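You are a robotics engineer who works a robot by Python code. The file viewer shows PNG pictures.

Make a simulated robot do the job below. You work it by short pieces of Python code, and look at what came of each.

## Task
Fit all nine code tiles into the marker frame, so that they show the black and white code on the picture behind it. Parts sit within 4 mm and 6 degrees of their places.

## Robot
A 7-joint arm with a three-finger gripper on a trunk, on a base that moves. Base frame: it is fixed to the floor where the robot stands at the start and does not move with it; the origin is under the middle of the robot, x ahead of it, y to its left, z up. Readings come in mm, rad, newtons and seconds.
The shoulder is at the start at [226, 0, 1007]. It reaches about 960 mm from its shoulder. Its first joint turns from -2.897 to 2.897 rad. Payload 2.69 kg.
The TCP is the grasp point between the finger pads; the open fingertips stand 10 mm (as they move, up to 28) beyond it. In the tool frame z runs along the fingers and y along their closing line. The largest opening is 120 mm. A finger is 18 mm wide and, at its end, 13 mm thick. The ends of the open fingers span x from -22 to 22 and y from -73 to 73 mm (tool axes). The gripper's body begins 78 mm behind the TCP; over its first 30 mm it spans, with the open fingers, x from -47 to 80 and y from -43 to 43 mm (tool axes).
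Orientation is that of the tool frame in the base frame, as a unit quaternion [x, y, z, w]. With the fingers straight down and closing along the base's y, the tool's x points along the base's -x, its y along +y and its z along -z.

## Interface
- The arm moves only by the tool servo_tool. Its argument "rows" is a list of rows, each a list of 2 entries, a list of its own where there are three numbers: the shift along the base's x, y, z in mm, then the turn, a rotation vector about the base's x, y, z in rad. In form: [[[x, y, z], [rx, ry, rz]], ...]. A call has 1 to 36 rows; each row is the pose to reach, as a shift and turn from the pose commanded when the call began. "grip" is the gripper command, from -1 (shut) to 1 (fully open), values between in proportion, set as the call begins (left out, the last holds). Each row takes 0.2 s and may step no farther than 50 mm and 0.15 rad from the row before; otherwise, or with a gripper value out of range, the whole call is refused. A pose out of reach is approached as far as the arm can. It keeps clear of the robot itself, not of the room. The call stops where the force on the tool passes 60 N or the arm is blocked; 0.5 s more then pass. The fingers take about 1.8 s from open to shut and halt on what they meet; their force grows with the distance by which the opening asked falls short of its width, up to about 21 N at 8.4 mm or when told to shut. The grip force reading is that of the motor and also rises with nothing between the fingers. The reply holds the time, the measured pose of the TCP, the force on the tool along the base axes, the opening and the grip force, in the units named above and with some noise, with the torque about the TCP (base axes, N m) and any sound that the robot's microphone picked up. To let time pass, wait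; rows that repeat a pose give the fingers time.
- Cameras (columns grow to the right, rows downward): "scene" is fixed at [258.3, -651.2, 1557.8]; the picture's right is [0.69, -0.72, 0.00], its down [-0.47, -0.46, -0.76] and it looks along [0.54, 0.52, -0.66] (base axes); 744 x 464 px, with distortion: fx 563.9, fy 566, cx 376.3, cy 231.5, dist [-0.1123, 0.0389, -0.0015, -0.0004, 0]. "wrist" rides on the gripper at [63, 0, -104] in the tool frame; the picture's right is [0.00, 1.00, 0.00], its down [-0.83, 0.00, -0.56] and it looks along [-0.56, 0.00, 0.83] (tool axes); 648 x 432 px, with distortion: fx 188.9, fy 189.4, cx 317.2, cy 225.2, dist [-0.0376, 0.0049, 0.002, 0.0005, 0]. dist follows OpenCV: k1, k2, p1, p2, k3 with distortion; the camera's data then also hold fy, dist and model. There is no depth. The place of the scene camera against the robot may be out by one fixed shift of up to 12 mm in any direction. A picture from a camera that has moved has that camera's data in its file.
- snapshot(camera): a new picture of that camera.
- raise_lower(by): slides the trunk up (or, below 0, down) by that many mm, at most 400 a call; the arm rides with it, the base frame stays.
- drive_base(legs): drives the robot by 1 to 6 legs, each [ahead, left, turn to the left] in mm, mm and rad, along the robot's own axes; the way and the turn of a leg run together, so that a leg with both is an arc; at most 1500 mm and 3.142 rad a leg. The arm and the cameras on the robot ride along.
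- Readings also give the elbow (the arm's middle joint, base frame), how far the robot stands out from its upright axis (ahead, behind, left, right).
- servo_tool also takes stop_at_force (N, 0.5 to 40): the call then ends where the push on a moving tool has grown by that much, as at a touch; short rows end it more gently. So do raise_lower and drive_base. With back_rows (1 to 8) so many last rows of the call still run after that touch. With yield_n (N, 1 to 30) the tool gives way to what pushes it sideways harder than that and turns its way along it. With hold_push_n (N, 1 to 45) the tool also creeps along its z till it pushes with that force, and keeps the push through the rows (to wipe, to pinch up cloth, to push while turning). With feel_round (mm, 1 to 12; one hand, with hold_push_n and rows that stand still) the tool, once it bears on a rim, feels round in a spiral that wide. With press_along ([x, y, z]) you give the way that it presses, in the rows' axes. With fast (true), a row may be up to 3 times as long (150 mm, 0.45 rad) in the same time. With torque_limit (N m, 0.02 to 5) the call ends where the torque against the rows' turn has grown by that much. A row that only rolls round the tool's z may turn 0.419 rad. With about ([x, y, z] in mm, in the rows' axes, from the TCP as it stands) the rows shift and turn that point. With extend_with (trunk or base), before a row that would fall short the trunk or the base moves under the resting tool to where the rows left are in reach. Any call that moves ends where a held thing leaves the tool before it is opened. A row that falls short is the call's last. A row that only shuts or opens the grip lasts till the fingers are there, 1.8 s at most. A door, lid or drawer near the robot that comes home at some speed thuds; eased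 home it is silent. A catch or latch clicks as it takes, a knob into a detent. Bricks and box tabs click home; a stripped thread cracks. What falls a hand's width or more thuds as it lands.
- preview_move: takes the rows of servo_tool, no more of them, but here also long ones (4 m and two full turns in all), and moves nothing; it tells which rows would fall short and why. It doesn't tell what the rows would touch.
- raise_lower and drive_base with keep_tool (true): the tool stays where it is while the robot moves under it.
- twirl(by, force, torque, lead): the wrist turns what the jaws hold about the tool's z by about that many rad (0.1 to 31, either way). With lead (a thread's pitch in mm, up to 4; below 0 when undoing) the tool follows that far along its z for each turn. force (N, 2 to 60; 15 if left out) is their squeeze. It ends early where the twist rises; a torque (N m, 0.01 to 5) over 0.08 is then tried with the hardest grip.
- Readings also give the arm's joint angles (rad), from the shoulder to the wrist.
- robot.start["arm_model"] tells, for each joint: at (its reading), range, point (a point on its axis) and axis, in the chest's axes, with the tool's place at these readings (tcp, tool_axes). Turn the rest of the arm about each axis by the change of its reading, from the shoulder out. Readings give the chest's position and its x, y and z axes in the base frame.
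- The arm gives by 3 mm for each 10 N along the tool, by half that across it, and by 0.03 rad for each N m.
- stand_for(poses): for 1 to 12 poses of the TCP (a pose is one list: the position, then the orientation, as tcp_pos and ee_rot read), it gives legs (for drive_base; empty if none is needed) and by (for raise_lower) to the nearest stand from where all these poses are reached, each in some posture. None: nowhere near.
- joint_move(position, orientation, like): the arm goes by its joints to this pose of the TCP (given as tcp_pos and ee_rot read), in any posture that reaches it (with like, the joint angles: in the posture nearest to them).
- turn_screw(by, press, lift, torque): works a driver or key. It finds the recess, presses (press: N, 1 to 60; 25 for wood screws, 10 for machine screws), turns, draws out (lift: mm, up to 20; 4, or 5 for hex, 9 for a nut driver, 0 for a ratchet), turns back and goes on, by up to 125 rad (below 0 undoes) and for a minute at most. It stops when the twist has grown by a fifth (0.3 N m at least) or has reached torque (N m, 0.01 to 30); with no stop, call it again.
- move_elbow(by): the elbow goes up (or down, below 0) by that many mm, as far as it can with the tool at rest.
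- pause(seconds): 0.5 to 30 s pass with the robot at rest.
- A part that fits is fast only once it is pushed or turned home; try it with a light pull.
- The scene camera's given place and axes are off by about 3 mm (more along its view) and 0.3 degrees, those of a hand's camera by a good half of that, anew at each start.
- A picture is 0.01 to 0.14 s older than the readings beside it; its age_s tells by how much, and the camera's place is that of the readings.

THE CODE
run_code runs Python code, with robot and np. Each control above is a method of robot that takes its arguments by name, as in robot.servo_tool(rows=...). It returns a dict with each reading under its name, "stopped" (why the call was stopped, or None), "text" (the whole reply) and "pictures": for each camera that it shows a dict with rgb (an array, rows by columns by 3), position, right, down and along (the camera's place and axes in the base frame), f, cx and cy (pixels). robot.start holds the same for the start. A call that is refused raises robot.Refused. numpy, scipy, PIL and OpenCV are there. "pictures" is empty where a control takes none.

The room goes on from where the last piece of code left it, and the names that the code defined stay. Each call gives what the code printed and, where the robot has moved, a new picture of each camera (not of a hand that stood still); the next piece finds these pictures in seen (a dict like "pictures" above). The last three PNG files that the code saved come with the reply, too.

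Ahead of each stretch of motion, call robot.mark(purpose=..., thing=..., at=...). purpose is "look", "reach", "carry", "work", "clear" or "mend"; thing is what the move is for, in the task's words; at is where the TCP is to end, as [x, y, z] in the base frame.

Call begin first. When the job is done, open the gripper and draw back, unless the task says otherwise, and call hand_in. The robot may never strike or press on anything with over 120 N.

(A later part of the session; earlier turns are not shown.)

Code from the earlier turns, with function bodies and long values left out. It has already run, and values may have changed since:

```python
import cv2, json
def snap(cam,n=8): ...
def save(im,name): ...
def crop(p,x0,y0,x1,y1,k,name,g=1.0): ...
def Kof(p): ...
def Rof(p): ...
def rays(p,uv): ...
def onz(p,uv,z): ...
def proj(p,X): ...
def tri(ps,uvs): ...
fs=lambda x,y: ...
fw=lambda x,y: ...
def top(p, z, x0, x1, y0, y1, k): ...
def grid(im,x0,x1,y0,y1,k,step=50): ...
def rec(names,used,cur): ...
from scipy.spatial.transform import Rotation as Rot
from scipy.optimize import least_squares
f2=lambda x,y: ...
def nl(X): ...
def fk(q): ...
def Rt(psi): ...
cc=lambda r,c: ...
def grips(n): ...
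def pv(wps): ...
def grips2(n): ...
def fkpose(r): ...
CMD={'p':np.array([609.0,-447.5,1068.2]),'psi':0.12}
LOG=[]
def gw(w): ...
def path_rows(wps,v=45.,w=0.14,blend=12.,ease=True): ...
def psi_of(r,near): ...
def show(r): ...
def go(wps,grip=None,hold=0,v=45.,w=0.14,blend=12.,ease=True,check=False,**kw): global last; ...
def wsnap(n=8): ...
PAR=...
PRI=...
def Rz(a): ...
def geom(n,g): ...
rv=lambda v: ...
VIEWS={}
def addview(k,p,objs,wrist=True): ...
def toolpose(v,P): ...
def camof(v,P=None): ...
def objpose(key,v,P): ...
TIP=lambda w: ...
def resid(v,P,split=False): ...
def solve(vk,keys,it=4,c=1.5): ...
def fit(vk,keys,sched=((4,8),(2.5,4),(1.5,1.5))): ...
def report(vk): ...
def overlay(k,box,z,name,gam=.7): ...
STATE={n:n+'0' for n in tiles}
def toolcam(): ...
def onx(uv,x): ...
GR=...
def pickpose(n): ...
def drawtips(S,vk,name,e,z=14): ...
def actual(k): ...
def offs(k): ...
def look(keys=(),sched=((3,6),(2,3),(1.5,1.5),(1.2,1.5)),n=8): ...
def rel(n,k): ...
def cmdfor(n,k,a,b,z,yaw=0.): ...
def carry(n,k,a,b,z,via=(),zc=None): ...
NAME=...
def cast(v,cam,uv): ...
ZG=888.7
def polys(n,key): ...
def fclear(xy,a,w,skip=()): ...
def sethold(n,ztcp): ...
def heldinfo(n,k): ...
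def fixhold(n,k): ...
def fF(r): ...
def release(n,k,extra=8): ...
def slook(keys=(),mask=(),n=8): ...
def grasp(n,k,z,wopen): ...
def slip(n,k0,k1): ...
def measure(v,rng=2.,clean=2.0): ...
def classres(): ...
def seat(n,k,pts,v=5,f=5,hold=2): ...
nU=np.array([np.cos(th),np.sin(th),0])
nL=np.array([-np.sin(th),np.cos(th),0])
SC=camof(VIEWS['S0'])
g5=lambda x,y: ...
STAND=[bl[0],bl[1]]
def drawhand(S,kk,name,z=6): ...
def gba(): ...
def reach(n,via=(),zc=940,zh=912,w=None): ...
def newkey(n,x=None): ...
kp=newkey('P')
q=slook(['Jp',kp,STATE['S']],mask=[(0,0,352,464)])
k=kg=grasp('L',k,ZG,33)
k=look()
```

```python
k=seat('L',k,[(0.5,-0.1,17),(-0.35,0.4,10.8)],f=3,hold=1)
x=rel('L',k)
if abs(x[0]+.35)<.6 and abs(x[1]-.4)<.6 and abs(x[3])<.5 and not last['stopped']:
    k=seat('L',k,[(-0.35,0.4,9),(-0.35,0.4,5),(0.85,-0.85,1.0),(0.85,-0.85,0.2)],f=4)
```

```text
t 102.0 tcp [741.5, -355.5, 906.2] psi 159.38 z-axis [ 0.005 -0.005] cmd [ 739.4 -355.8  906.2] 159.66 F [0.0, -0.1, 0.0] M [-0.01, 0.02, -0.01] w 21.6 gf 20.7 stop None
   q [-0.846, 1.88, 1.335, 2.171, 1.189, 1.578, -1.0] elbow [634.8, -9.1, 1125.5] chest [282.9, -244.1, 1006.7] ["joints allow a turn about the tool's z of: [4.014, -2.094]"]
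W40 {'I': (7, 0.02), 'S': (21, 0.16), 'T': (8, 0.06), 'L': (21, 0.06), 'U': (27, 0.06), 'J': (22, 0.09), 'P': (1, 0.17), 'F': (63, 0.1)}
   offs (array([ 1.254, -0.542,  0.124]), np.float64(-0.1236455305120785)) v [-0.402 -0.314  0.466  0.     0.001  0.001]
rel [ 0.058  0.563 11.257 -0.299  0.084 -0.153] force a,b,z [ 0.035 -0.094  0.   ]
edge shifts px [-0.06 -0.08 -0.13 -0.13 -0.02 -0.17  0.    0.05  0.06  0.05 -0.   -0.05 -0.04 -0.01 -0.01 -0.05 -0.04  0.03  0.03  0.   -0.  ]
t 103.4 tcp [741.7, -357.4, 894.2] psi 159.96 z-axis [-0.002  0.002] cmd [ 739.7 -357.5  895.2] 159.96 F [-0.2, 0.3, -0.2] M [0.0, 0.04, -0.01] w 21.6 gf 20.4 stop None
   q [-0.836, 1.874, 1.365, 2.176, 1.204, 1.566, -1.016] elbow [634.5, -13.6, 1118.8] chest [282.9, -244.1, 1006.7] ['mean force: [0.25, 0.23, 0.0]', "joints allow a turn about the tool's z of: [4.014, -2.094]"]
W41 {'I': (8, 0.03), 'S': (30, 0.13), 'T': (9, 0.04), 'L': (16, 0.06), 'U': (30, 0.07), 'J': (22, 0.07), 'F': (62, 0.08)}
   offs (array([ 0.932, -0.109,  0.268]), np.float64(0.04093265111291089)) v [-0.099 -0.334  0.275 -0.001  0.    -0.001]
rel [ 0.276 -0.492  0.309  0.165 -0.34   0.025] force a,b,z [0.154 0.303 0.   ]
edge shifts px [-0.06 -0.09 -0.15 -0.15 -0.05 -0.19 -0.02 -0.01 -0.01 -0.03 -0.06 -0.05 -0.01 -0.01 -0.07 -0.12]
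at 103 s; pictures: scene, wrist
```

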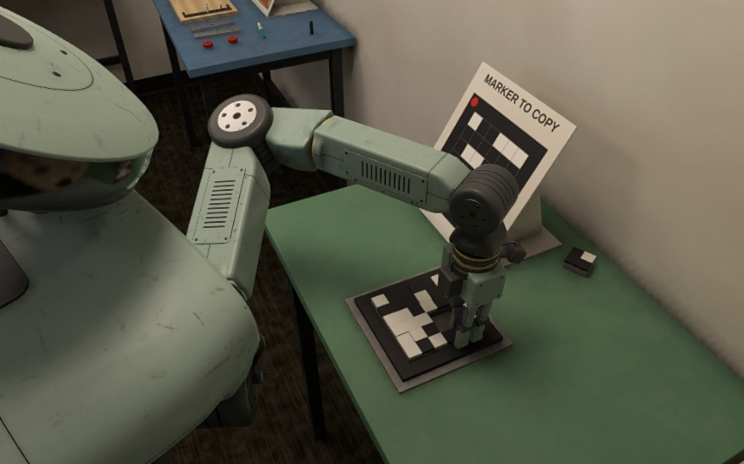

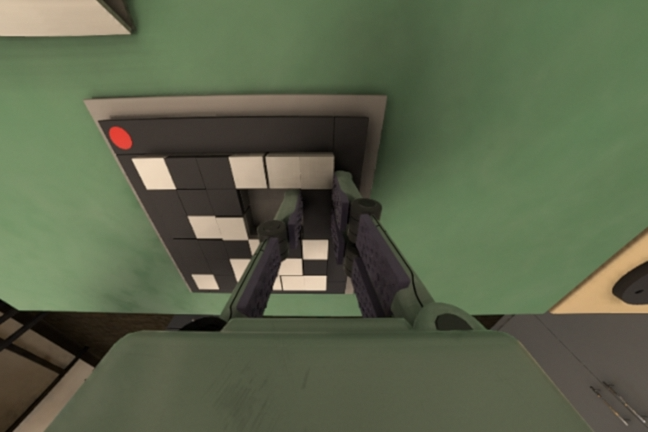

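```python
C18=camof(VIEWS['W18']);C32=camof(VIEWS['W32'])
print('far edge',nl(onz(C18,[(181,0),(130,135),(76,310)],850)),nl(onz(C32,[(590,15),(500,135),(455,205)],850)))
C31=camof(VIEWS['W31']);C25=camof(VIEWS['W25'])
print('stand corner',nl(onz(C31,[(561,72)],853)),nl(onz(C25,[(425,63)],853)),nl(onz(C18,[(190,185)],853)))
def ik(p,psi,q0,ez):
    ch=np.array(last['chest position']);Rw=Rt(psi).as_matrix()
    def f(q):
        t,R,P=fk(q);return np.r_[t+ch-p,300*Rot.from_matrix(R@Rw.T).as_rotvec(),.05*(P[3,2]+ch[2]-ez),1e-2*(q-q0)]
    return least_squares(f,q0).x
A0,A1,B0,B1=STAND
board=np.array([A1+(B1-A1)*u+nL*w+nU*d for u in np.linspace(0,1,150) for w in np.arange(0,40,4) for d in(0,5)])
def boxd(P,lo,hi): return np.linalg.norm(np.maximum(0,np.maximum(np.array(lo)-P,P-np.array(hi))),axis=1).min()
HB=[([-27,-43,-135],[27,43,-78]),([-47,-17,-130],[-25,17,-85]),([25,-14,-135],[87,14,-93]),([-24,-55,-80],[24,55,28])]
def clear(p,psi,ez):
    q=ik(np.array(p),psi,np.array([-0.43,1.8,1.48,1.38,1.36,1.7,0.19]),ez);t,R,P=fk(q);ch=np.array(last['chest position']);t=t+ch;P=P+ch
    dh=min(boxd((board-t)@R,lo,hi) for lo,hi in HB)
    wall=1163-max((np.array([[x,y,z] for x in(lo[0],hi[0]) for y in(lo[1],hi[1]) for z in(lo[2],hi[2])])@R.T+t)@nU for lo,hi in HB[:1]).max() if False else 1163-max(((np.array([[x,y,0] for x in(lo[0],hi[0]) for y in(lo[1],hi[1])])@R.T+t)@nU).max() for lo,hi in HB)
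    f=P[5]-P[4];f/=np.linalg.norm(f);a=np.cross([0,0,1],f);a/=np.linalg.norm(a);Rf=np.c_[f,a,np.cross(f,a)];L=(board-P[5])@Rf
    return np.round([dh,boxd(L,[-34,-39,-100],[34,39,34]),boxd(L,[-330,-33,-35],[0,33,35]),wall,np.degrees(np.arctan2(f@nL,f@nU)),q[3]],1)
xy,a=pickpose('O');print(nl([*xy,0]),a)
W=lambda n,l,z:n*nU+l*nL+[0,0,z]
for p,ps in[(W(1000,-85,940),110),(W(1050,-80,935),100),(W(1090,-70,930),97),(W(1101,-31,920),97),(W(1101,-31,891),97)]:
    print(nl(p),'hand,drum,forearm,wall,az,q4',clear(p,ps,1060),clear(p,ps,1110))
```

```text
far edge [[1164.1  -82.9  850. ]
 [1164.8   20.4  850. ]
 [1163.9  365.6  850. ]] [[1165.3   32.3  850. ]
 [1162.9  -40.2  850. ]
 [1167.4 -105.5  850. ]]
stand corner [[918.9  27.8 853. ]] [[919.1  27.8 853. ]] [[1108.2   26.3  853. ]]
[[1100.5  -28.7    0. ]] 96.86929591180098
[[1000.  -85.  940.]] hand,drum,forearm,wall,az,q4 [ 58.9  83.4  91.7  96.  -43.1   1.5] [ 58.9  76.   96.5  96.  -41.4   1.5]
[[1050.  -80.  935.]] hand,drum,forearm,wall,az,q4 [ 58.2  65.2  61.   53.4 -35.3   1.2] [ 58.2  61.8  66.4  53.4 -34.    1.2]
[[1090.  -70.  930.]] hand,drum,forearm,wall,az,q4 [ 60.   55.2  39.2  13.1 -27.2   1. ] [ 60.   51.   44.7  13.1 -26.1   1. ]
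[[1101.  -31.  920.]] hand,drum,forearm,wall,az,q4 [ 35.1  23.6   6.4   2.1 -21.3   0.9] [ 35.1  17.7  10.2   2.1 -20.    0.9]
[[1101.  -31.  891.]] hand,drum,forearm,wall,az,q4 [ 46.3  16.5   0.3   2.1 -22.3   1. ] [ 46.3  14.5   5.3   2.1 -20.3   1. ]
at 103 s; pictures: none, as the robot has not moved
```

```python
go([cmdfor('L',k,0.75,-0.65,0.0,0.1)],ease=False)
release('L',k,8)
xy,a=pickpose('O');c=CMD['p'].copy()
robot.mark(purpose="reach",thing=NAME['O'],at=[*map(float,xy),891.3])
go([(np.r_[c[:2],940],CMD['psi']),(W(1055,-75,932),a)],grip=gw(53),blend=11,check=True)
k=look()
q=slook(['Lp',kp,STATE['S'],STATE['T']],mask=[(520,0,744,464),(0,0,744,262)]);overlay(q,(340,250,520,400),7,'a.png')
for ez in(1150,1180,1195): print(ez,clear(W(1100.5,-28.7,891),97,ez))
```

```text
t 104.0 tcp [741.7, -357.5, 893.9] psi 159.96 z-axis [-0.001  0.004] cmd [ 740.1 -357.8  894.9] 159.89 F [-2.8, 1.8, 0.6] M [0.03, -0.03, -0.04] w 21.6 gf 20.6 stop None
   q [-0.834, 1.874, 1.367, 2.175, 1.206, 1.566, -1.016] elbow [637.6, -13.8, 1122.6] chest [282.7, -244.0, 1006.7] ["joints allow a turn about the tool's z of: [4.014, -2.094]"]
t 104.5 tcp [741.7, -357.7, 893.9] psi 159.85 z-axis [ 0.004 -0.001] cmd [ 740.1 -357.8  894.9] 159.89 F [-0.2, 0.0, -0.4] M [-0.02, 0.01, 0.0] w 29.8 gf 0.0 stop None
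   q [-0.841, 1.873, 1.363, 2.182, 1.21, 1.56, -1.016] elbow [636.7, -10.6, 1120.9] chest [282.9, -244.2, 1006.6] ['mean force: [-1.08, 0.45, 0.34]', "joints allow a turn about the tool's z of: [4.014, -2.094]"]
t 107.4 tcp [964.5, -436.1, 930.1] psi 96.97 z-axis [ 0. -0.] cmd [ 963.3 -436.8  932. ] 96.87 F [-0.1, -0.2, -0.4] M [-0.02, 0.04, -0.01] w 52.4 gf 0.0 stop None
   q [-0.295, 1.803, 1.459, 1.199, 1.391, 1.758, 0.518] elbow [726.8, -176.1, 1093.4] chest [282.9, -244.1, 1006.7] ["joints allow a turn about the tool's z of: [2.443, -3.665]"]
W42 {'L': (11, 0.08), 'O': (20, 0.02), 'J': (19, 0.05), 'P': (21, 0.06), 'F': (17, 0.07)}
   offs (array([ 1.138,  0.389, -0.799]), np.float64(0.14796476571166295)) v [ 0.108  0.745  0.824  0.001 -0.001 -0.001]
Sc7 {'I': (12, 0.03), 'S': (24, 0.06), 'V': (8, 0.03), 'T': (26, 0.05), 'L': (29, 0.05), 'U': (24, 0.05), 'J': (28, 0.03), 'P': (19, 0.06), 'F': (83, 0.04)}
   Lp [ 0.515 -0.613 -0.    -0.072] sd [0.095 0.175 0.006]
   Pq71 [-0.094  1.849 -0.     0.044] sd [0.116 0.151 0.006]
   Sq61 [-0.038  1.058 -0.     0.86 ] sd [0.113 0.138 0.004]
   Tq57 [-1.193  1.185 -0.    -0.082] sd [0.084 0.103 0.005]
1150 [ 44.8  10.    9.6   2.6 -15.5   1. ]
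1180 [44.8 11.5 16.3  2.6 -8.6  1. ]
1195 [44.8 15.8 22.   2.6 -1.6  1. ]
at 107 s; pictures: scene, wrist, a.png
```

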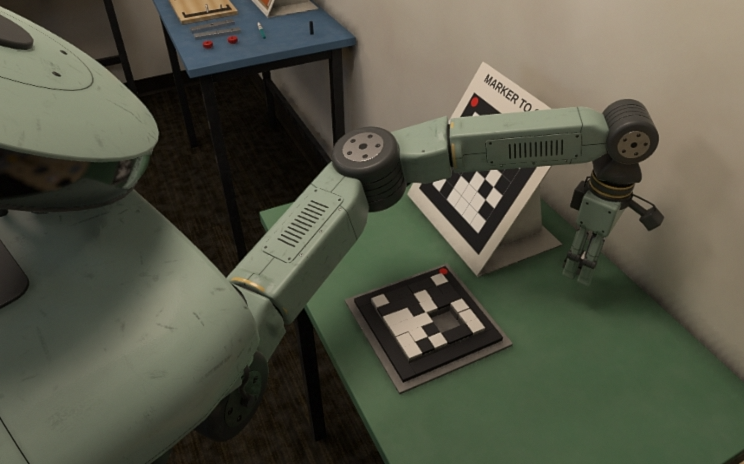

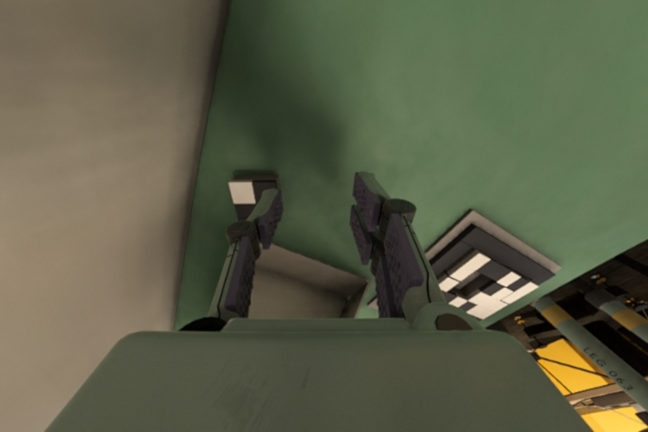

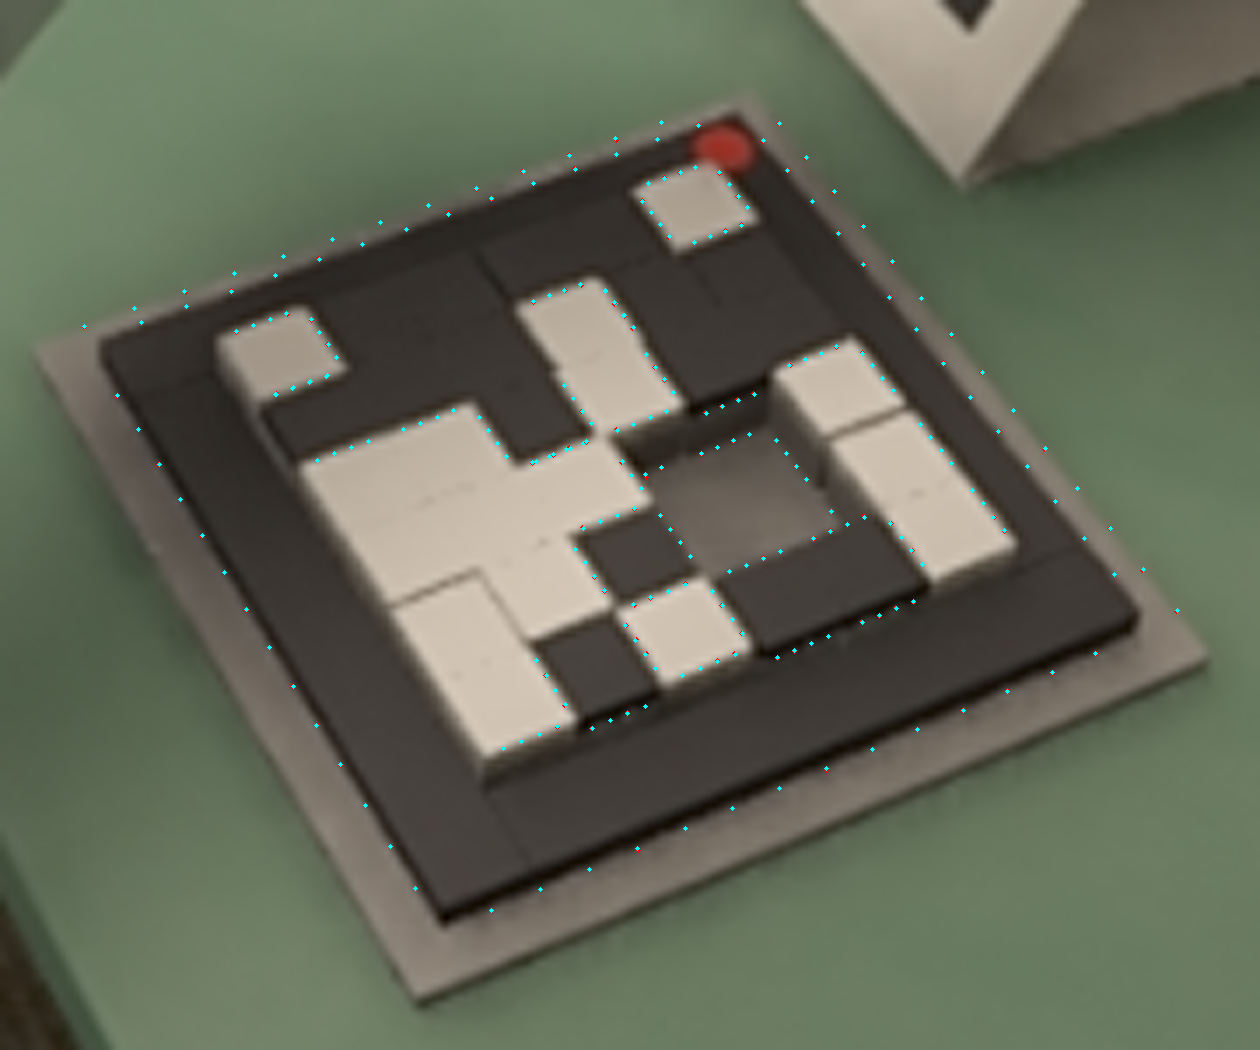

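```python
r=robot.move_elbow(by=145);last=r;LOG.append(({k_:v for k_,v in r.items() if k_!='pictures'},CMD['p'].copy(),CMD['psi']));show(r)
def clearnow():
    q=last['joint angles'];t,R,P=fk(q);ch=np.array(last['chest position']);t=t+ch;P=P+ch
    f=P[5]-P[4];f/=np.linalg.norm(f);a=np.cross([0,0,1],f);a/=np.linalg.norm(a);Rf=np.c_[f,a,np.cross(f,a)];L=(board-P[5])@Rf
    print('drum,forearm,az',np.round([boxd(L,[-34,-39,-100],[34,39,34]),boxd(L,[-330,-33,-35],[0,33,35]),np.degrees(np.arctan2(f@nL,f@nU))],1))
clearnow()
go([(W(1099,-38,918),a)],v=25,check=True);clearnow()
k=look();print(pickpose('O'),actual(k))
```

```text
t 108.6 tcp [964.9, -436.3, 931.2] psi 96.97 z-axis [-0.002  0.001] cmd [ 963.3 -436.8  932. ] 96.87 F [-0.6, 0.6, 0.2] M [0.0, -0.01, 0.01] w 52.4 gf 0.1 stop None
   q [-0.229, 2.154, 2.019, 1.199, 0.862, 1.435, 0.67] elbow [690.9, -203.5, 1192.0] chest [282.4, -243.1, 1007.3] ['out of reach, approached as far as the arm can: row 1']
drum,forearm,az [ 50.   68.7 -24.5]
t 109.9 tcp [1017.4, -417.3, 916.4] psi 96.89 z-axis [-0.003 -0.   ] cmd [1017.4 -417.3  918. ] 96.87 F [0.8, 0.4, -0.1] M [0.03, -0.06, 0.01] w 52.4 gf 0.1 stop None
   q [-0.18, 1.967, 1.888, 0.929, 1.066, 1.573, 0.768] elbow [717.9, -216.1, 1135.6] chest [281.7, -243.7, 1007.4] ["joints allow a turn about the tool's z of: [2.269, -3.84]"]
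drum,forearm,az [ 22.   21.4 -18.9]
W43 {'S': (15, 0.09), 'T': (12, 0.09), 'L': (16, 0.02), 'O': (38, 0.05), 'U': (1, 0.17), 'J': (17, 0.05), 'P': (23, 0.06), 'F': (35, 0.03)}
   offs (array([ 0.003, -0.436, -0.208]), np.float64(0.1280309122561789)) v [ 0.408 -0.202  0.702  0.    -0.001 -0.001]
(array([1022.043, -409.118]), np.float64(96.86929591180098)) (array([1017.387, -417.779,  917.792]), np.float64(96.99732682405715))
at 110 s; pictures: scene, wrist
```

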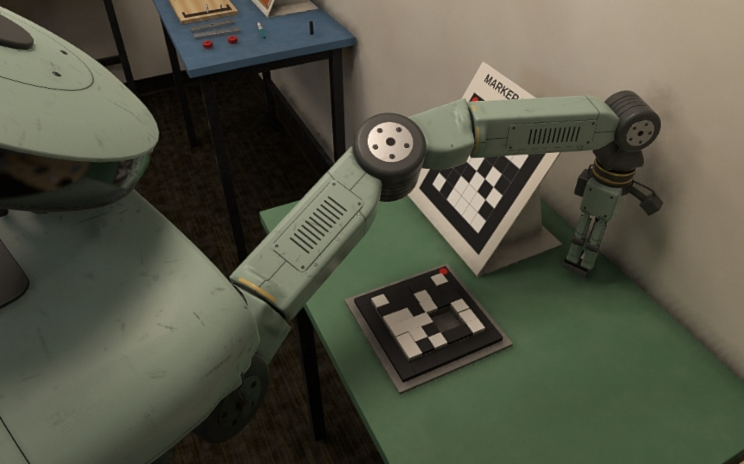

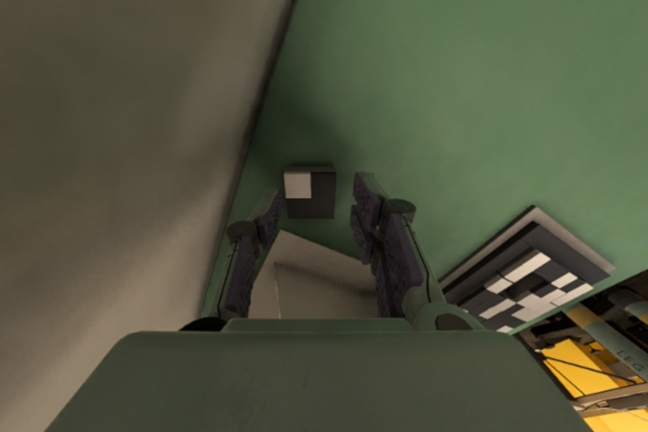

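```python
Sx=snap('scene',8)
t,R,P=fk(last['joint angles']);ch=np.array(last['chest position']);P=P+ch
f=P[5]-P[4];f/=np.linalg.norm(f);a_=np.cross([0,0,1],f);a_/=np.linalg.norm(a_);Rf=np.c_[f,a_,np.cross(f,a_)]
x0,y0,x1,y1,z=440,60,700,290,5
im=cv2.resize(Sx['rgb'][y0:y1,x0:x1],None,fx=z,fy=z,interpolation=cv2.INTER_CUBIC);im=(255*(np.clip(im,0,255)/255)**.6).astype(np.uint8)
for (lo,hi),col in[(([-34,-39,-100],[34,39,34]),(255,0,0)),(([-230,-33,-35],[0,33,35]),(0,255,255))]:
    c=np.array([[x,y,zz] for x in(lo[0],hi[0]) for y in(lo[1],hi[1]) for zz in(lo[2],hi[2])])@Rf.T+P[5]
    u=((proj(SC,c)-[x0,y0]+.5)*z).astype(int).tolist()
    for i in range(8):
        for b in(1,2,4):
            if not i&b: cv2.line(im,tuple(u[i]),tuple(u[i|b]),col,1)
save(im,'a.png')
GR['O']['ctr']=(19,-22);xy,a=pickpose('O');print(nl([*xy,0]),clear([*xy,891],a,1115),clear([*xy,891],a,1090))
```

```text
[[1101.9  -31.3    0. ]] [ 47.2  14.9   6.4   1.2 -19.5   0.9] [ 47.2  16.4   3.3   1.2 -21.1   0.9]
at 110 s; pictures: a.png
```

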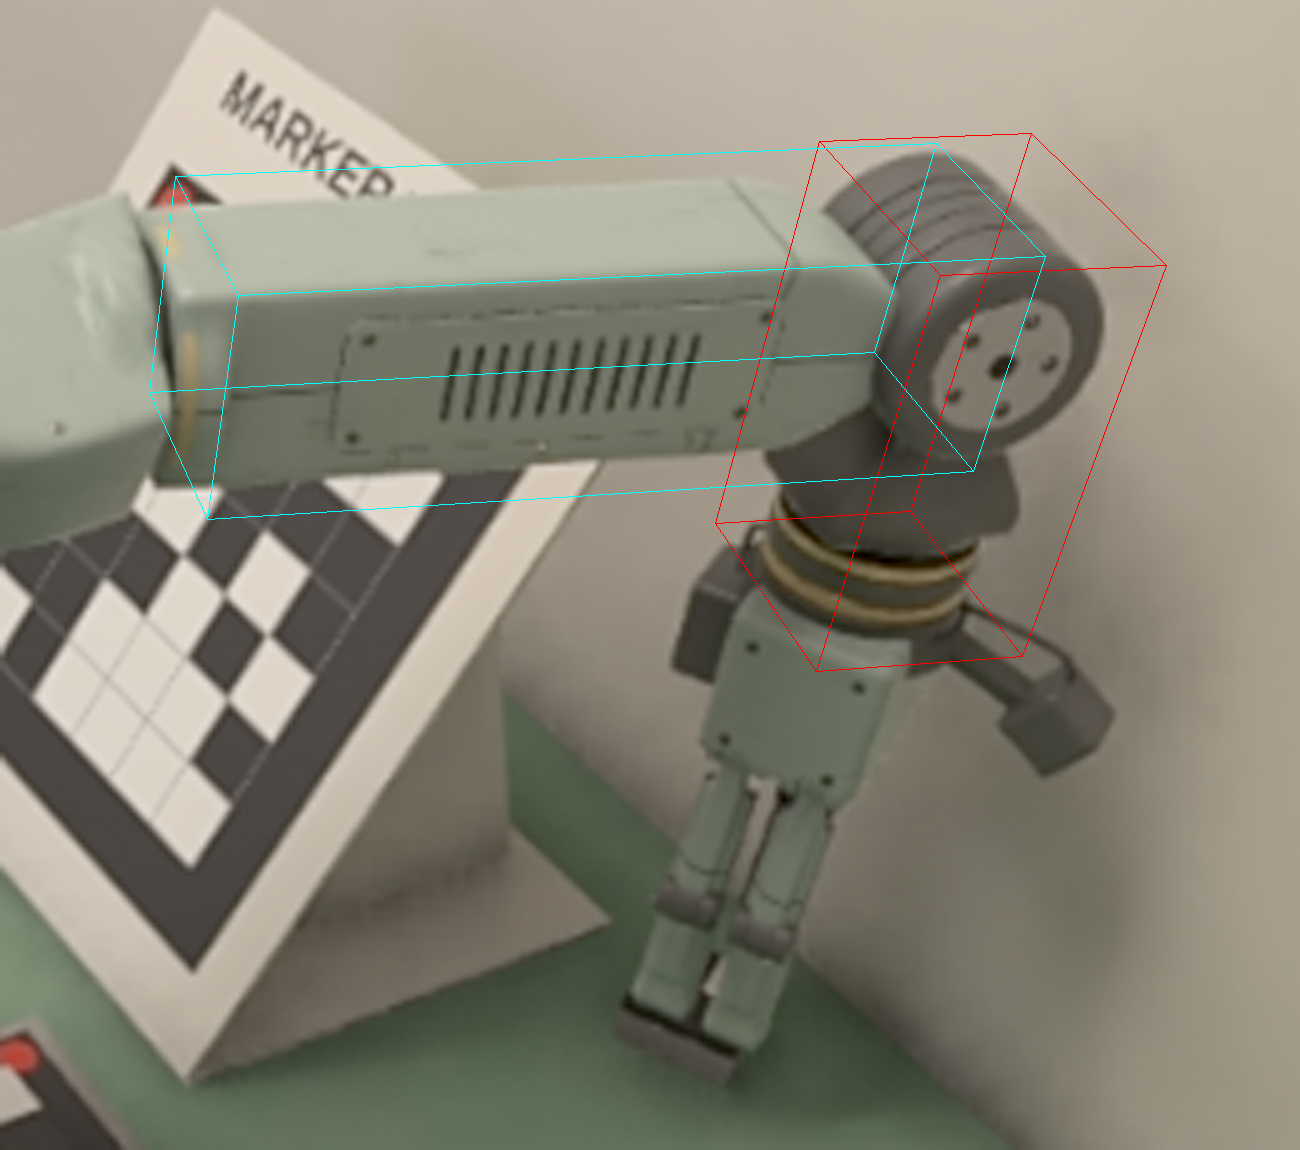

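```python
o,oa=offs(k);o[2]=-.3
go([(np.array([*xy,907])-o,a-oa),(np.array([*xy,891.2])-o,a-oa)],v=12,blend=1.5,stop_at_force=5);clearnow()
assert not last['stopped']
go([(CMD['p'],CMD['psi'])],grip=gw(44-9))
sethold('O',891.2);k=kg=look(['Oh']);fixhold('O',k)
overlay(k,(230,120,410,290),6,'a.png',.6)
```

```text
t 111.6 tcp [1022.5, -411.4, 891.3] psi 96.97 z-axis [ 0. -0.] cmd [1022.4 -411.7  891.5] 96.74 F [0.0, 0.8, 0.6] M [-0.02, 0.0, -0.01] w 52.4 gf 0.0 stop None
   q [-0.192, 1.932, 1.901, 0.942, 1.087, 1.534, 0.771] elbow [722.6, -210.3, 1123.5] chest [281.8, -243.7, 1007.4] ["joints allow a turn about the tool's z of: [2.269, -3.84]"]
drum,forearm,az [ 16.    8.9 -18.6]
t 112.4 tcp [1022.5, -411.5, 891.3] psi 96.97 z-axis [ 0. -0.] cmd [1022.4 -411.7  891.5] 96.74 F [0.6, -0.2, 0.2] M [0.0, -0.03, -0.03] w 43.2 gf 16.9 stop None
   q [-0.19, 1.932, 1.901, 0.942, 1.087, 1.534, 0.771] elbow [722.6, -210.3, 1123.5] chest [281.8, -243.7, 1007.4] ['mean force: [-0.18, -0.27, -0.01]', "joints allow a turn about the tool's z of: [2.269, -3.84]"]
W44 {'S': (15, 0.07), 'L': (20, 0.04), 'O': (26, 0.02), 'J': (15, 0.08), 'P': (8, 0.1), 'F': (32, 0.02)}
   Oh [  2.985  -0.124  -0.003 -41.311  -0.     -0.012] sd [0.4   0.208 0.004 0.511 0.009 0.009]
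   offs (array([ 0.303,  0.099, -0.172]), np.float64(0.32489067333688126)) v [ 0.076 -0.231 -0.002  0.    -0.001 -0.001]
[-0.218  0.023 -0.003  0.122  0.    -0.002] [0.097 0.061 0.002 0.136 0.002 0.002]
tile z over table 0.12 tilt [ 0.1   -0.023] tcp (array([1022.702, -411.562,  891.328]), np.float64(97.06615890281535))
[-0.15 -0.14 -0.13 -0.13 -0.14 -0.17 -0.17 -0.13 -0.06 -0.01 -0.01  0.01  0.06  0.06  0.15  0.15  0.15  0.08  0.07  0.07  0.09  0.01  0.01 -0.   -0.    0.06]
at 112 s; pictures: scene, wrist, a.png
```

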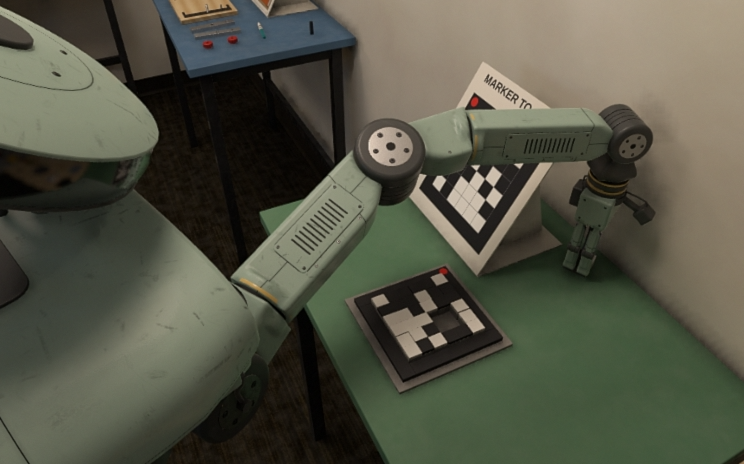

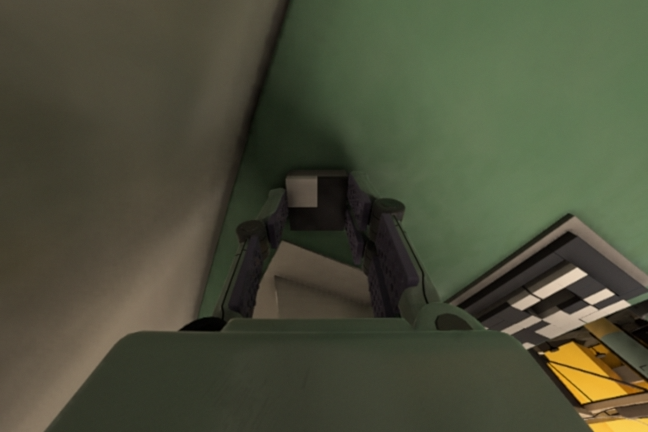

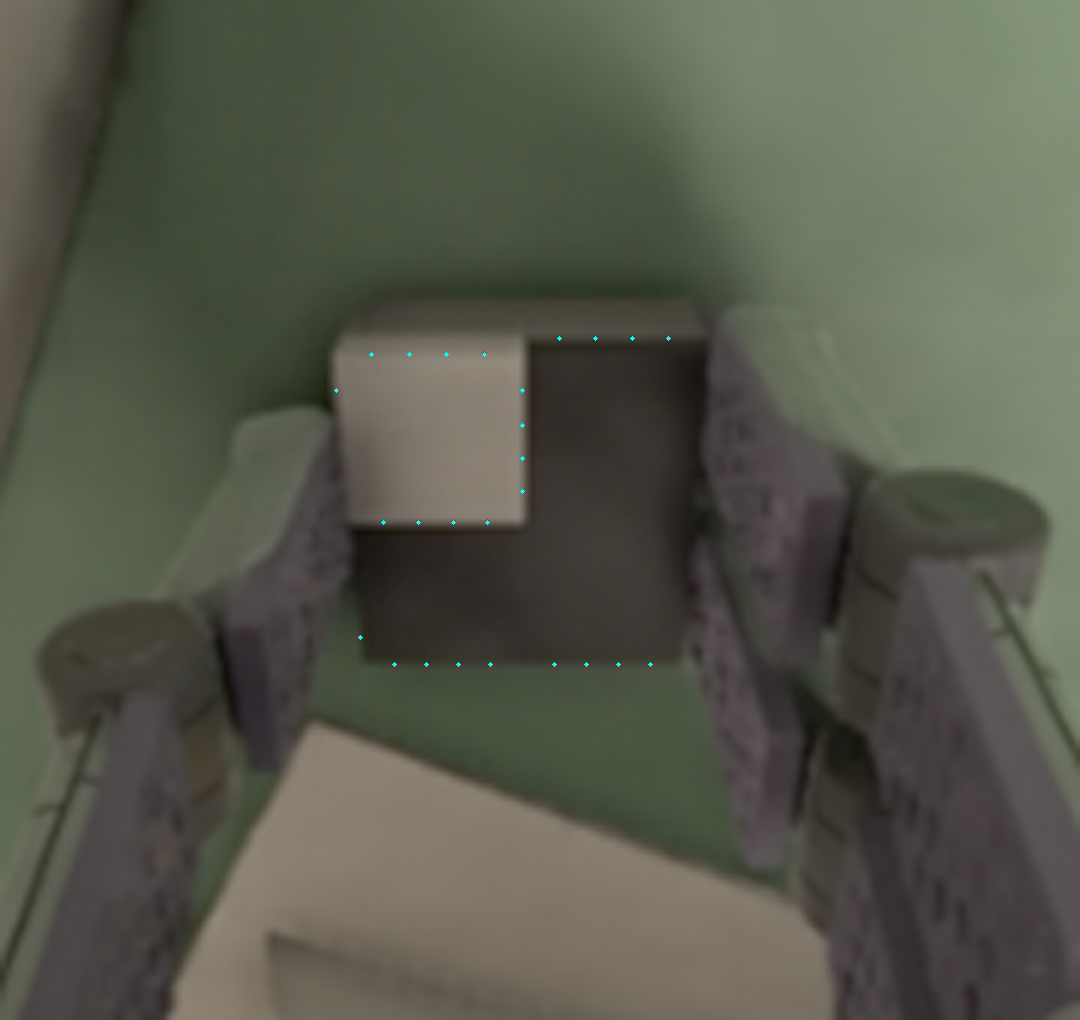

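```python
p,psi=cmdfor('O',k,0,0.2,23);c=CMD['p'].copy();p0=CMD['psi']
robot.mark(purpose="carry",thing=NAME['O'],at=[float(x) for x in cmdfor('O',k,0,0,8.5)[0]])
go([(c+[0,0,12],p0),(W(1060,-80,932),p0-5),(np.r_[p[:2],942],psi),(p,psi)],blend=8,check=True)
k=look();print(rel('O',k));slip('O',kg,k)
gba()
for n in 'OSTPLJ': print(n,rel(n,k))
print(PAR['Oh'],PRI['Oh'][0]);report([k])
overlay(k,(200,60,480,300),5,'a.png',.7)
```

```text
t 116.5 tcp [742.1, -321.8, 919.2] psi -20.87 z-axis [-0.002  0.002] cmd [ 740.4 -321.5  920.4] -20.58 F [-0.3, -0.2, -0.1] M [-0.01, -0.04, -0.01] w 43.2 gf 17.2 stop None
   q [-0.913, 1.782, 1.248, 2.176, 1.21, 1.71, 2.183] elbow [621.8, 12.3, 1094.3] chest [281.7, -243.7, 1007.8] ["joints allow a turn about the tool's z of: [0.873, -5.236]"]
W45 {'I': (16, 0.11), 'S': (6, 0.05), 'V': (12, 0.09), 'T': (16, 0.08), 'L': (6, 0.12), 'O': (26, 0.1), 'U': (7, 0.07), 'J': (24, 0.05), 'P': (20, 0.09), 'F': (70, 0.07)}
   offs (array([ 1.014, -0.028, -0.574]), np.float64(-0.0312547081861112)) v [-0.724 -0.115  0.485 -0.     0.001 -0.   ]
[ 0.653  0.338 22.587 -0.356 -0.102  0.071]
edge shifts px [-0.07 -0.07 -0.06 -0.28 -0.03 -0.06 -0.06 -0.03 -0.11 -0.05 -0.08 -0.04  0.06 -0.06  0.01  0.    0.01  0.01 -0.02 -0.04 -0.    0.   -0.01 -0.02 -0.02 -0.11]
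g [849.888  22.003   0.338   0.208  19.526   5.63    6.017   8.089  66.261  87.972  99.602] F [ 730.248 -294.355   -0.356] mount [ 1.433  0.186  0.687 -0.002 -0.001  0.001]
O [ 0.675  0.42  22.668 -0.333  0.177  0.064]
S [-0.013  0.992  0.     0.944  0.     0.   ]
T [-1.228  1.195  0.    -0.078  0.     0.   ]
P [-0.158  1.865  0.     0.046  0.     0.   ]
L [ 0.525 -0.538  0.    -0.022  0.     0.   ]
J [-0.556  0.773  0.     0.047  0.     0.   ]
[  2.822  -0.102  -0.003 -41.196   0.     -0.006] [  2.782  -0.109  -0.003 -41.27    0.     -0.001]
W45 {'I': (16, 0.06), 'S': (6, 0.11), 'V': (12, 0.09), 'T': (16, 0.08), 'L': (6, 0.12), 'O': (26, 0.03), 'U': (7, 0.06), 'J': (24, 0.06), 'P': (20, 0.05), 'F': (70, 0.06)}
at 116 s; pictures: scene, wrist, a.png
```

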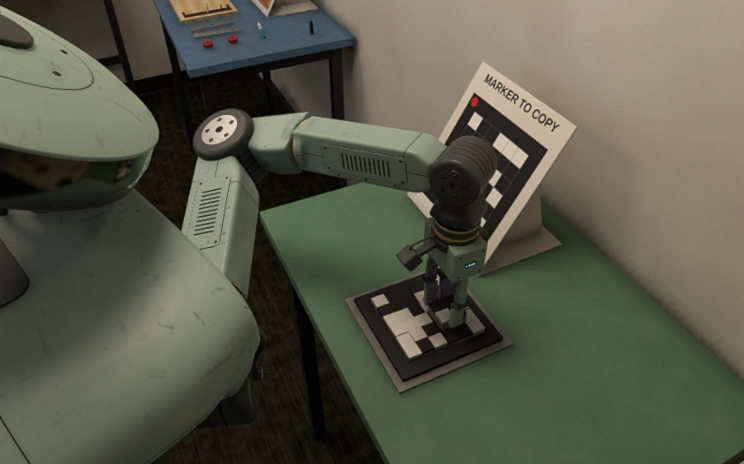

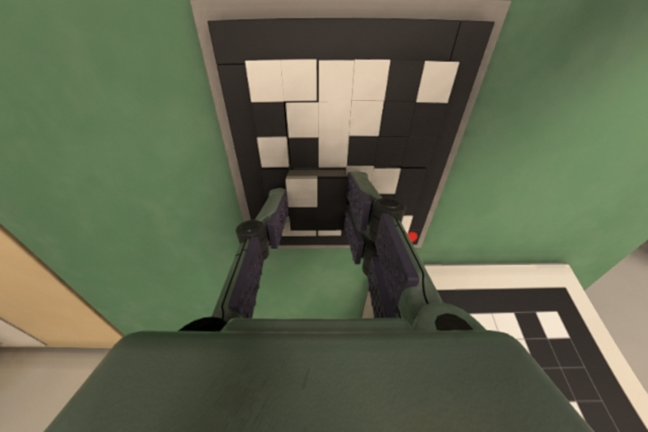

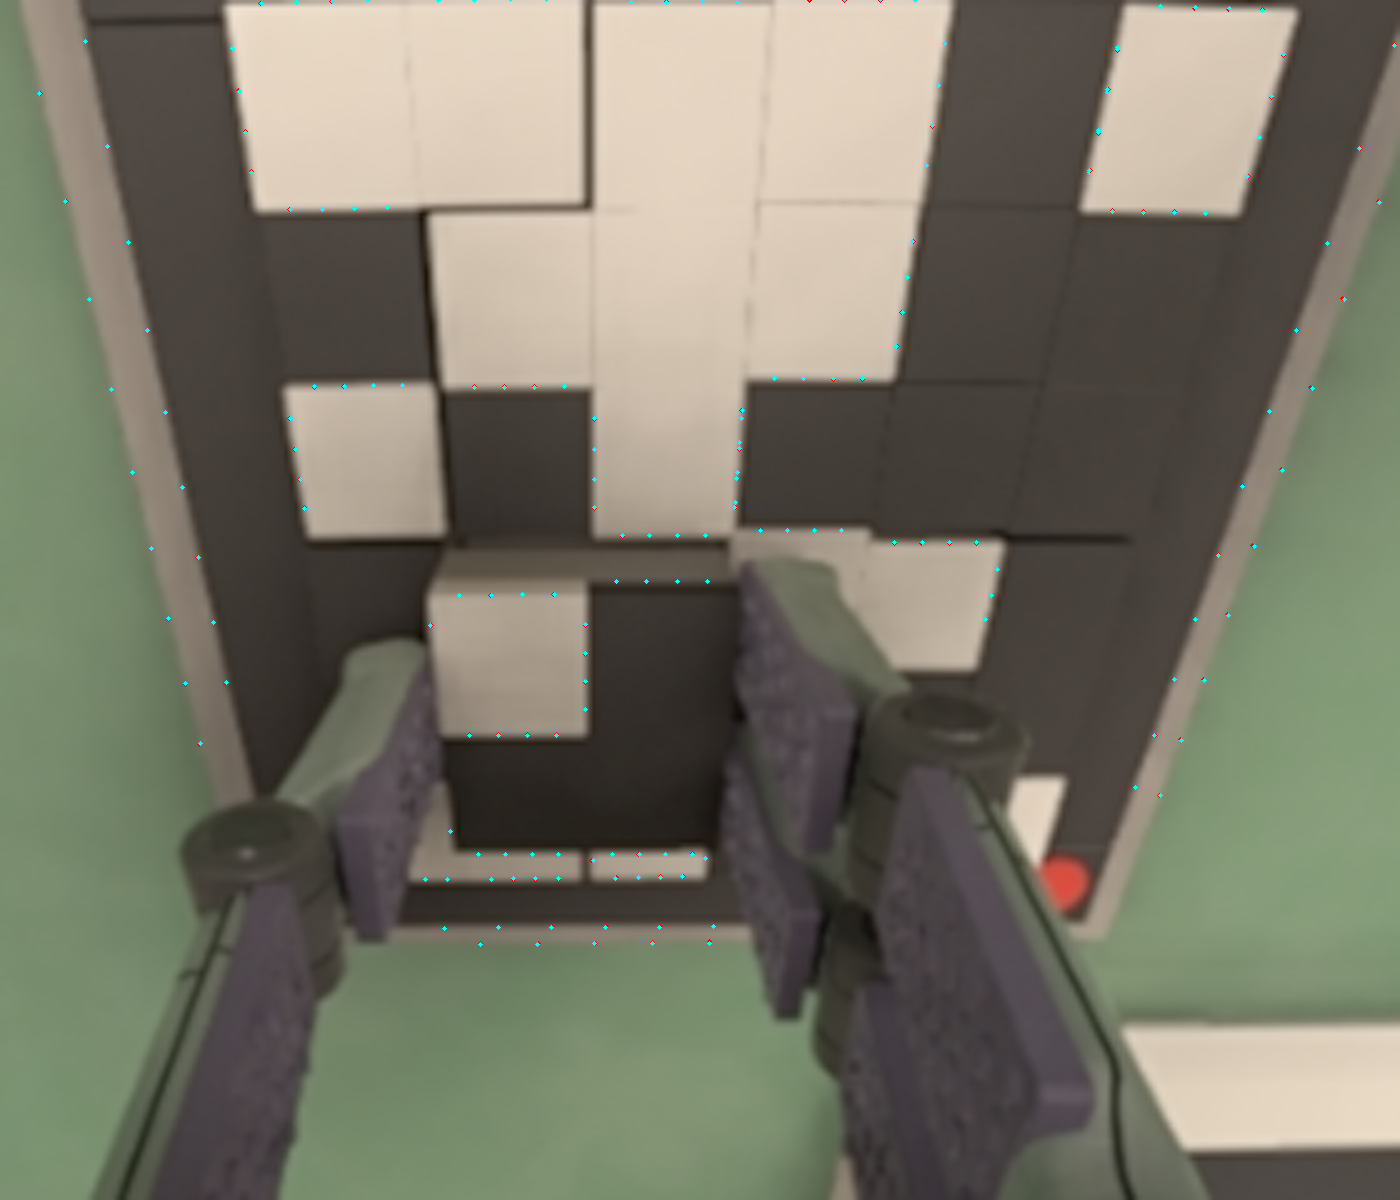

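```python
r=go([cmdfor('O',k,*p) for p in[(0,0.2,21.6,-.05),(0,0.2,17,-.05),(0,0.2,8.9,-.05)]],v=2.2,blend=0,stop_at_force=3,hold=2)
k=look();print('rel',rel('O',k),'force',fF(r));slip('O',kg,k)
```

```text
t 118.6 tcp [741.2, -322.8, 906.2] psi -20.15 z-axis [-0.002  0.002] cmd [ 739.7 -321.5  906.6] -20.3 F [0.5, -0.2, 0.0] M [0.0, 0.0, 0.01] w 43.2 gf 17.0 stop None
   q [-0.915, 1.768, 1.276, 2.192, 1.236, 1.691, 2.169] elbow [621.0, 16.5, 1085.2] chest [281.8, -243.7, 1007.7] ['mean force: [-0.24, 0.21, -0.12]', "joints allow a turn about the tool's z of: [0.873, -5.236]"]
W46 {'I': (16, 0.11), 'S': (9, 0.09), 'V': (12, 0.12), 'T': (13, 0.1), 'L': (10, 0.11), 'O': (26, 0.06), 'U': (7, 0.1), 'J': (32, 0.08), 'P': (20, 0.14), 'F': (70, 0.06)}
   offs (array([ 1.375, -0.351, -0.104]), np.float64(0.3054033366128479)) v [ 0.158  0.104 -0.239 -0.001  0.    -0.   ]
rel [ 0.463 -0.072  9.42   0.256  0.203 -0.04 ] force [-0.298  0.113 -0.12 ]
edge shifts px [-0.04 -0.04 -0.03 -0.16 -0.01 -0.05 -0.05  0.   -0.05  0.03  0.05  0.08  0.21 -0.05  0.01  0.01  0.   -0.   -0.03 -0.04 -0.01 -0.   -0.01 -0.02 -0.02 -0.12]
at 119 s; pictures: scene, wrist
```

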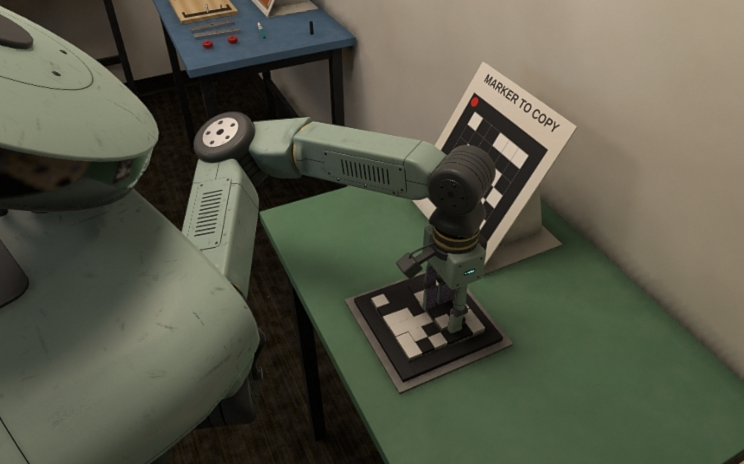

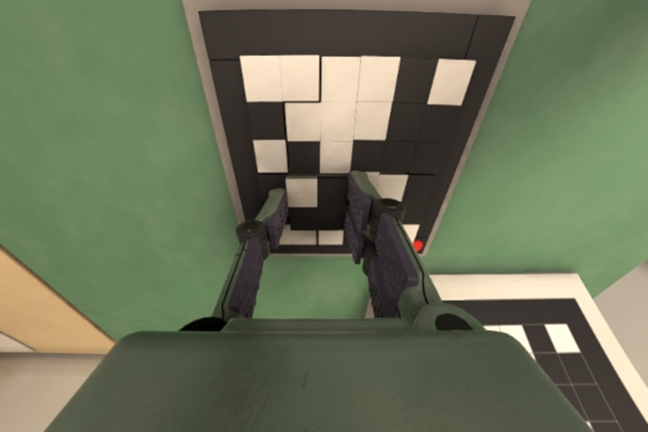

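```python
release('O',k,8)
PAR['Op']=np.r_[PAR['Op'],0,0,0];PRI['Op']=(PAR['Op'].copy(),np.array([1,1,.02,4,.03,.03]))
k=look(['Op']);print(rel('O',k))
overlay(k,(200,60,480,300),5,'a.png',.7)
```

```text
t 119.2 tcp [741.2, -322.8, 906.2] psi -20.15 z-axis [-0.002  0.002] cmd [ 739.7 -321.5  906.6] -20.3 F [0.1, 0.1, 0.5] M [0.0, 0.02, -0.01] w 51.9 gf 0.0 stop None
   q [-0.915, 1.768, 1.276, 2.192, 1.236, 1.691, 2.169] elbow [621.0, 16.5, 1085.2] chest [281.8, -243.7, 1007.7] ['mean force: [0.07, -0.43, 0.14]', "joints allow a turn about the tool's z of: [0.873, -5.236]"]
W47 {'I': (16, 0.07), 'S': (13, 0.08), 'V': (12, 0.11), 'T': (13, 0.11), 'L': (16, 0.07), 'O': (16, 0.04), 'U': (6, 0.1), 'J': (32, 0.09), 'P': (20, 0.14), 'F': (69, 0.06)}
   Op [ 0.258  1.544 -0.005  0.626 -0.016  0.002] sd [0.423 0.31  0.007 0.5   0.016 0.026]
   offs (array([ 1.372, -0.372, -0.092]), np.float64(0.2946030710886376)) v [ 0.154  0.083 -0.228 -0.001  0.    -0.   ]
[ 0.258  1.544  0.626 -0.309 -0.13  -0.909]
at 119 s; pictures: scene, wrist, a.png
```

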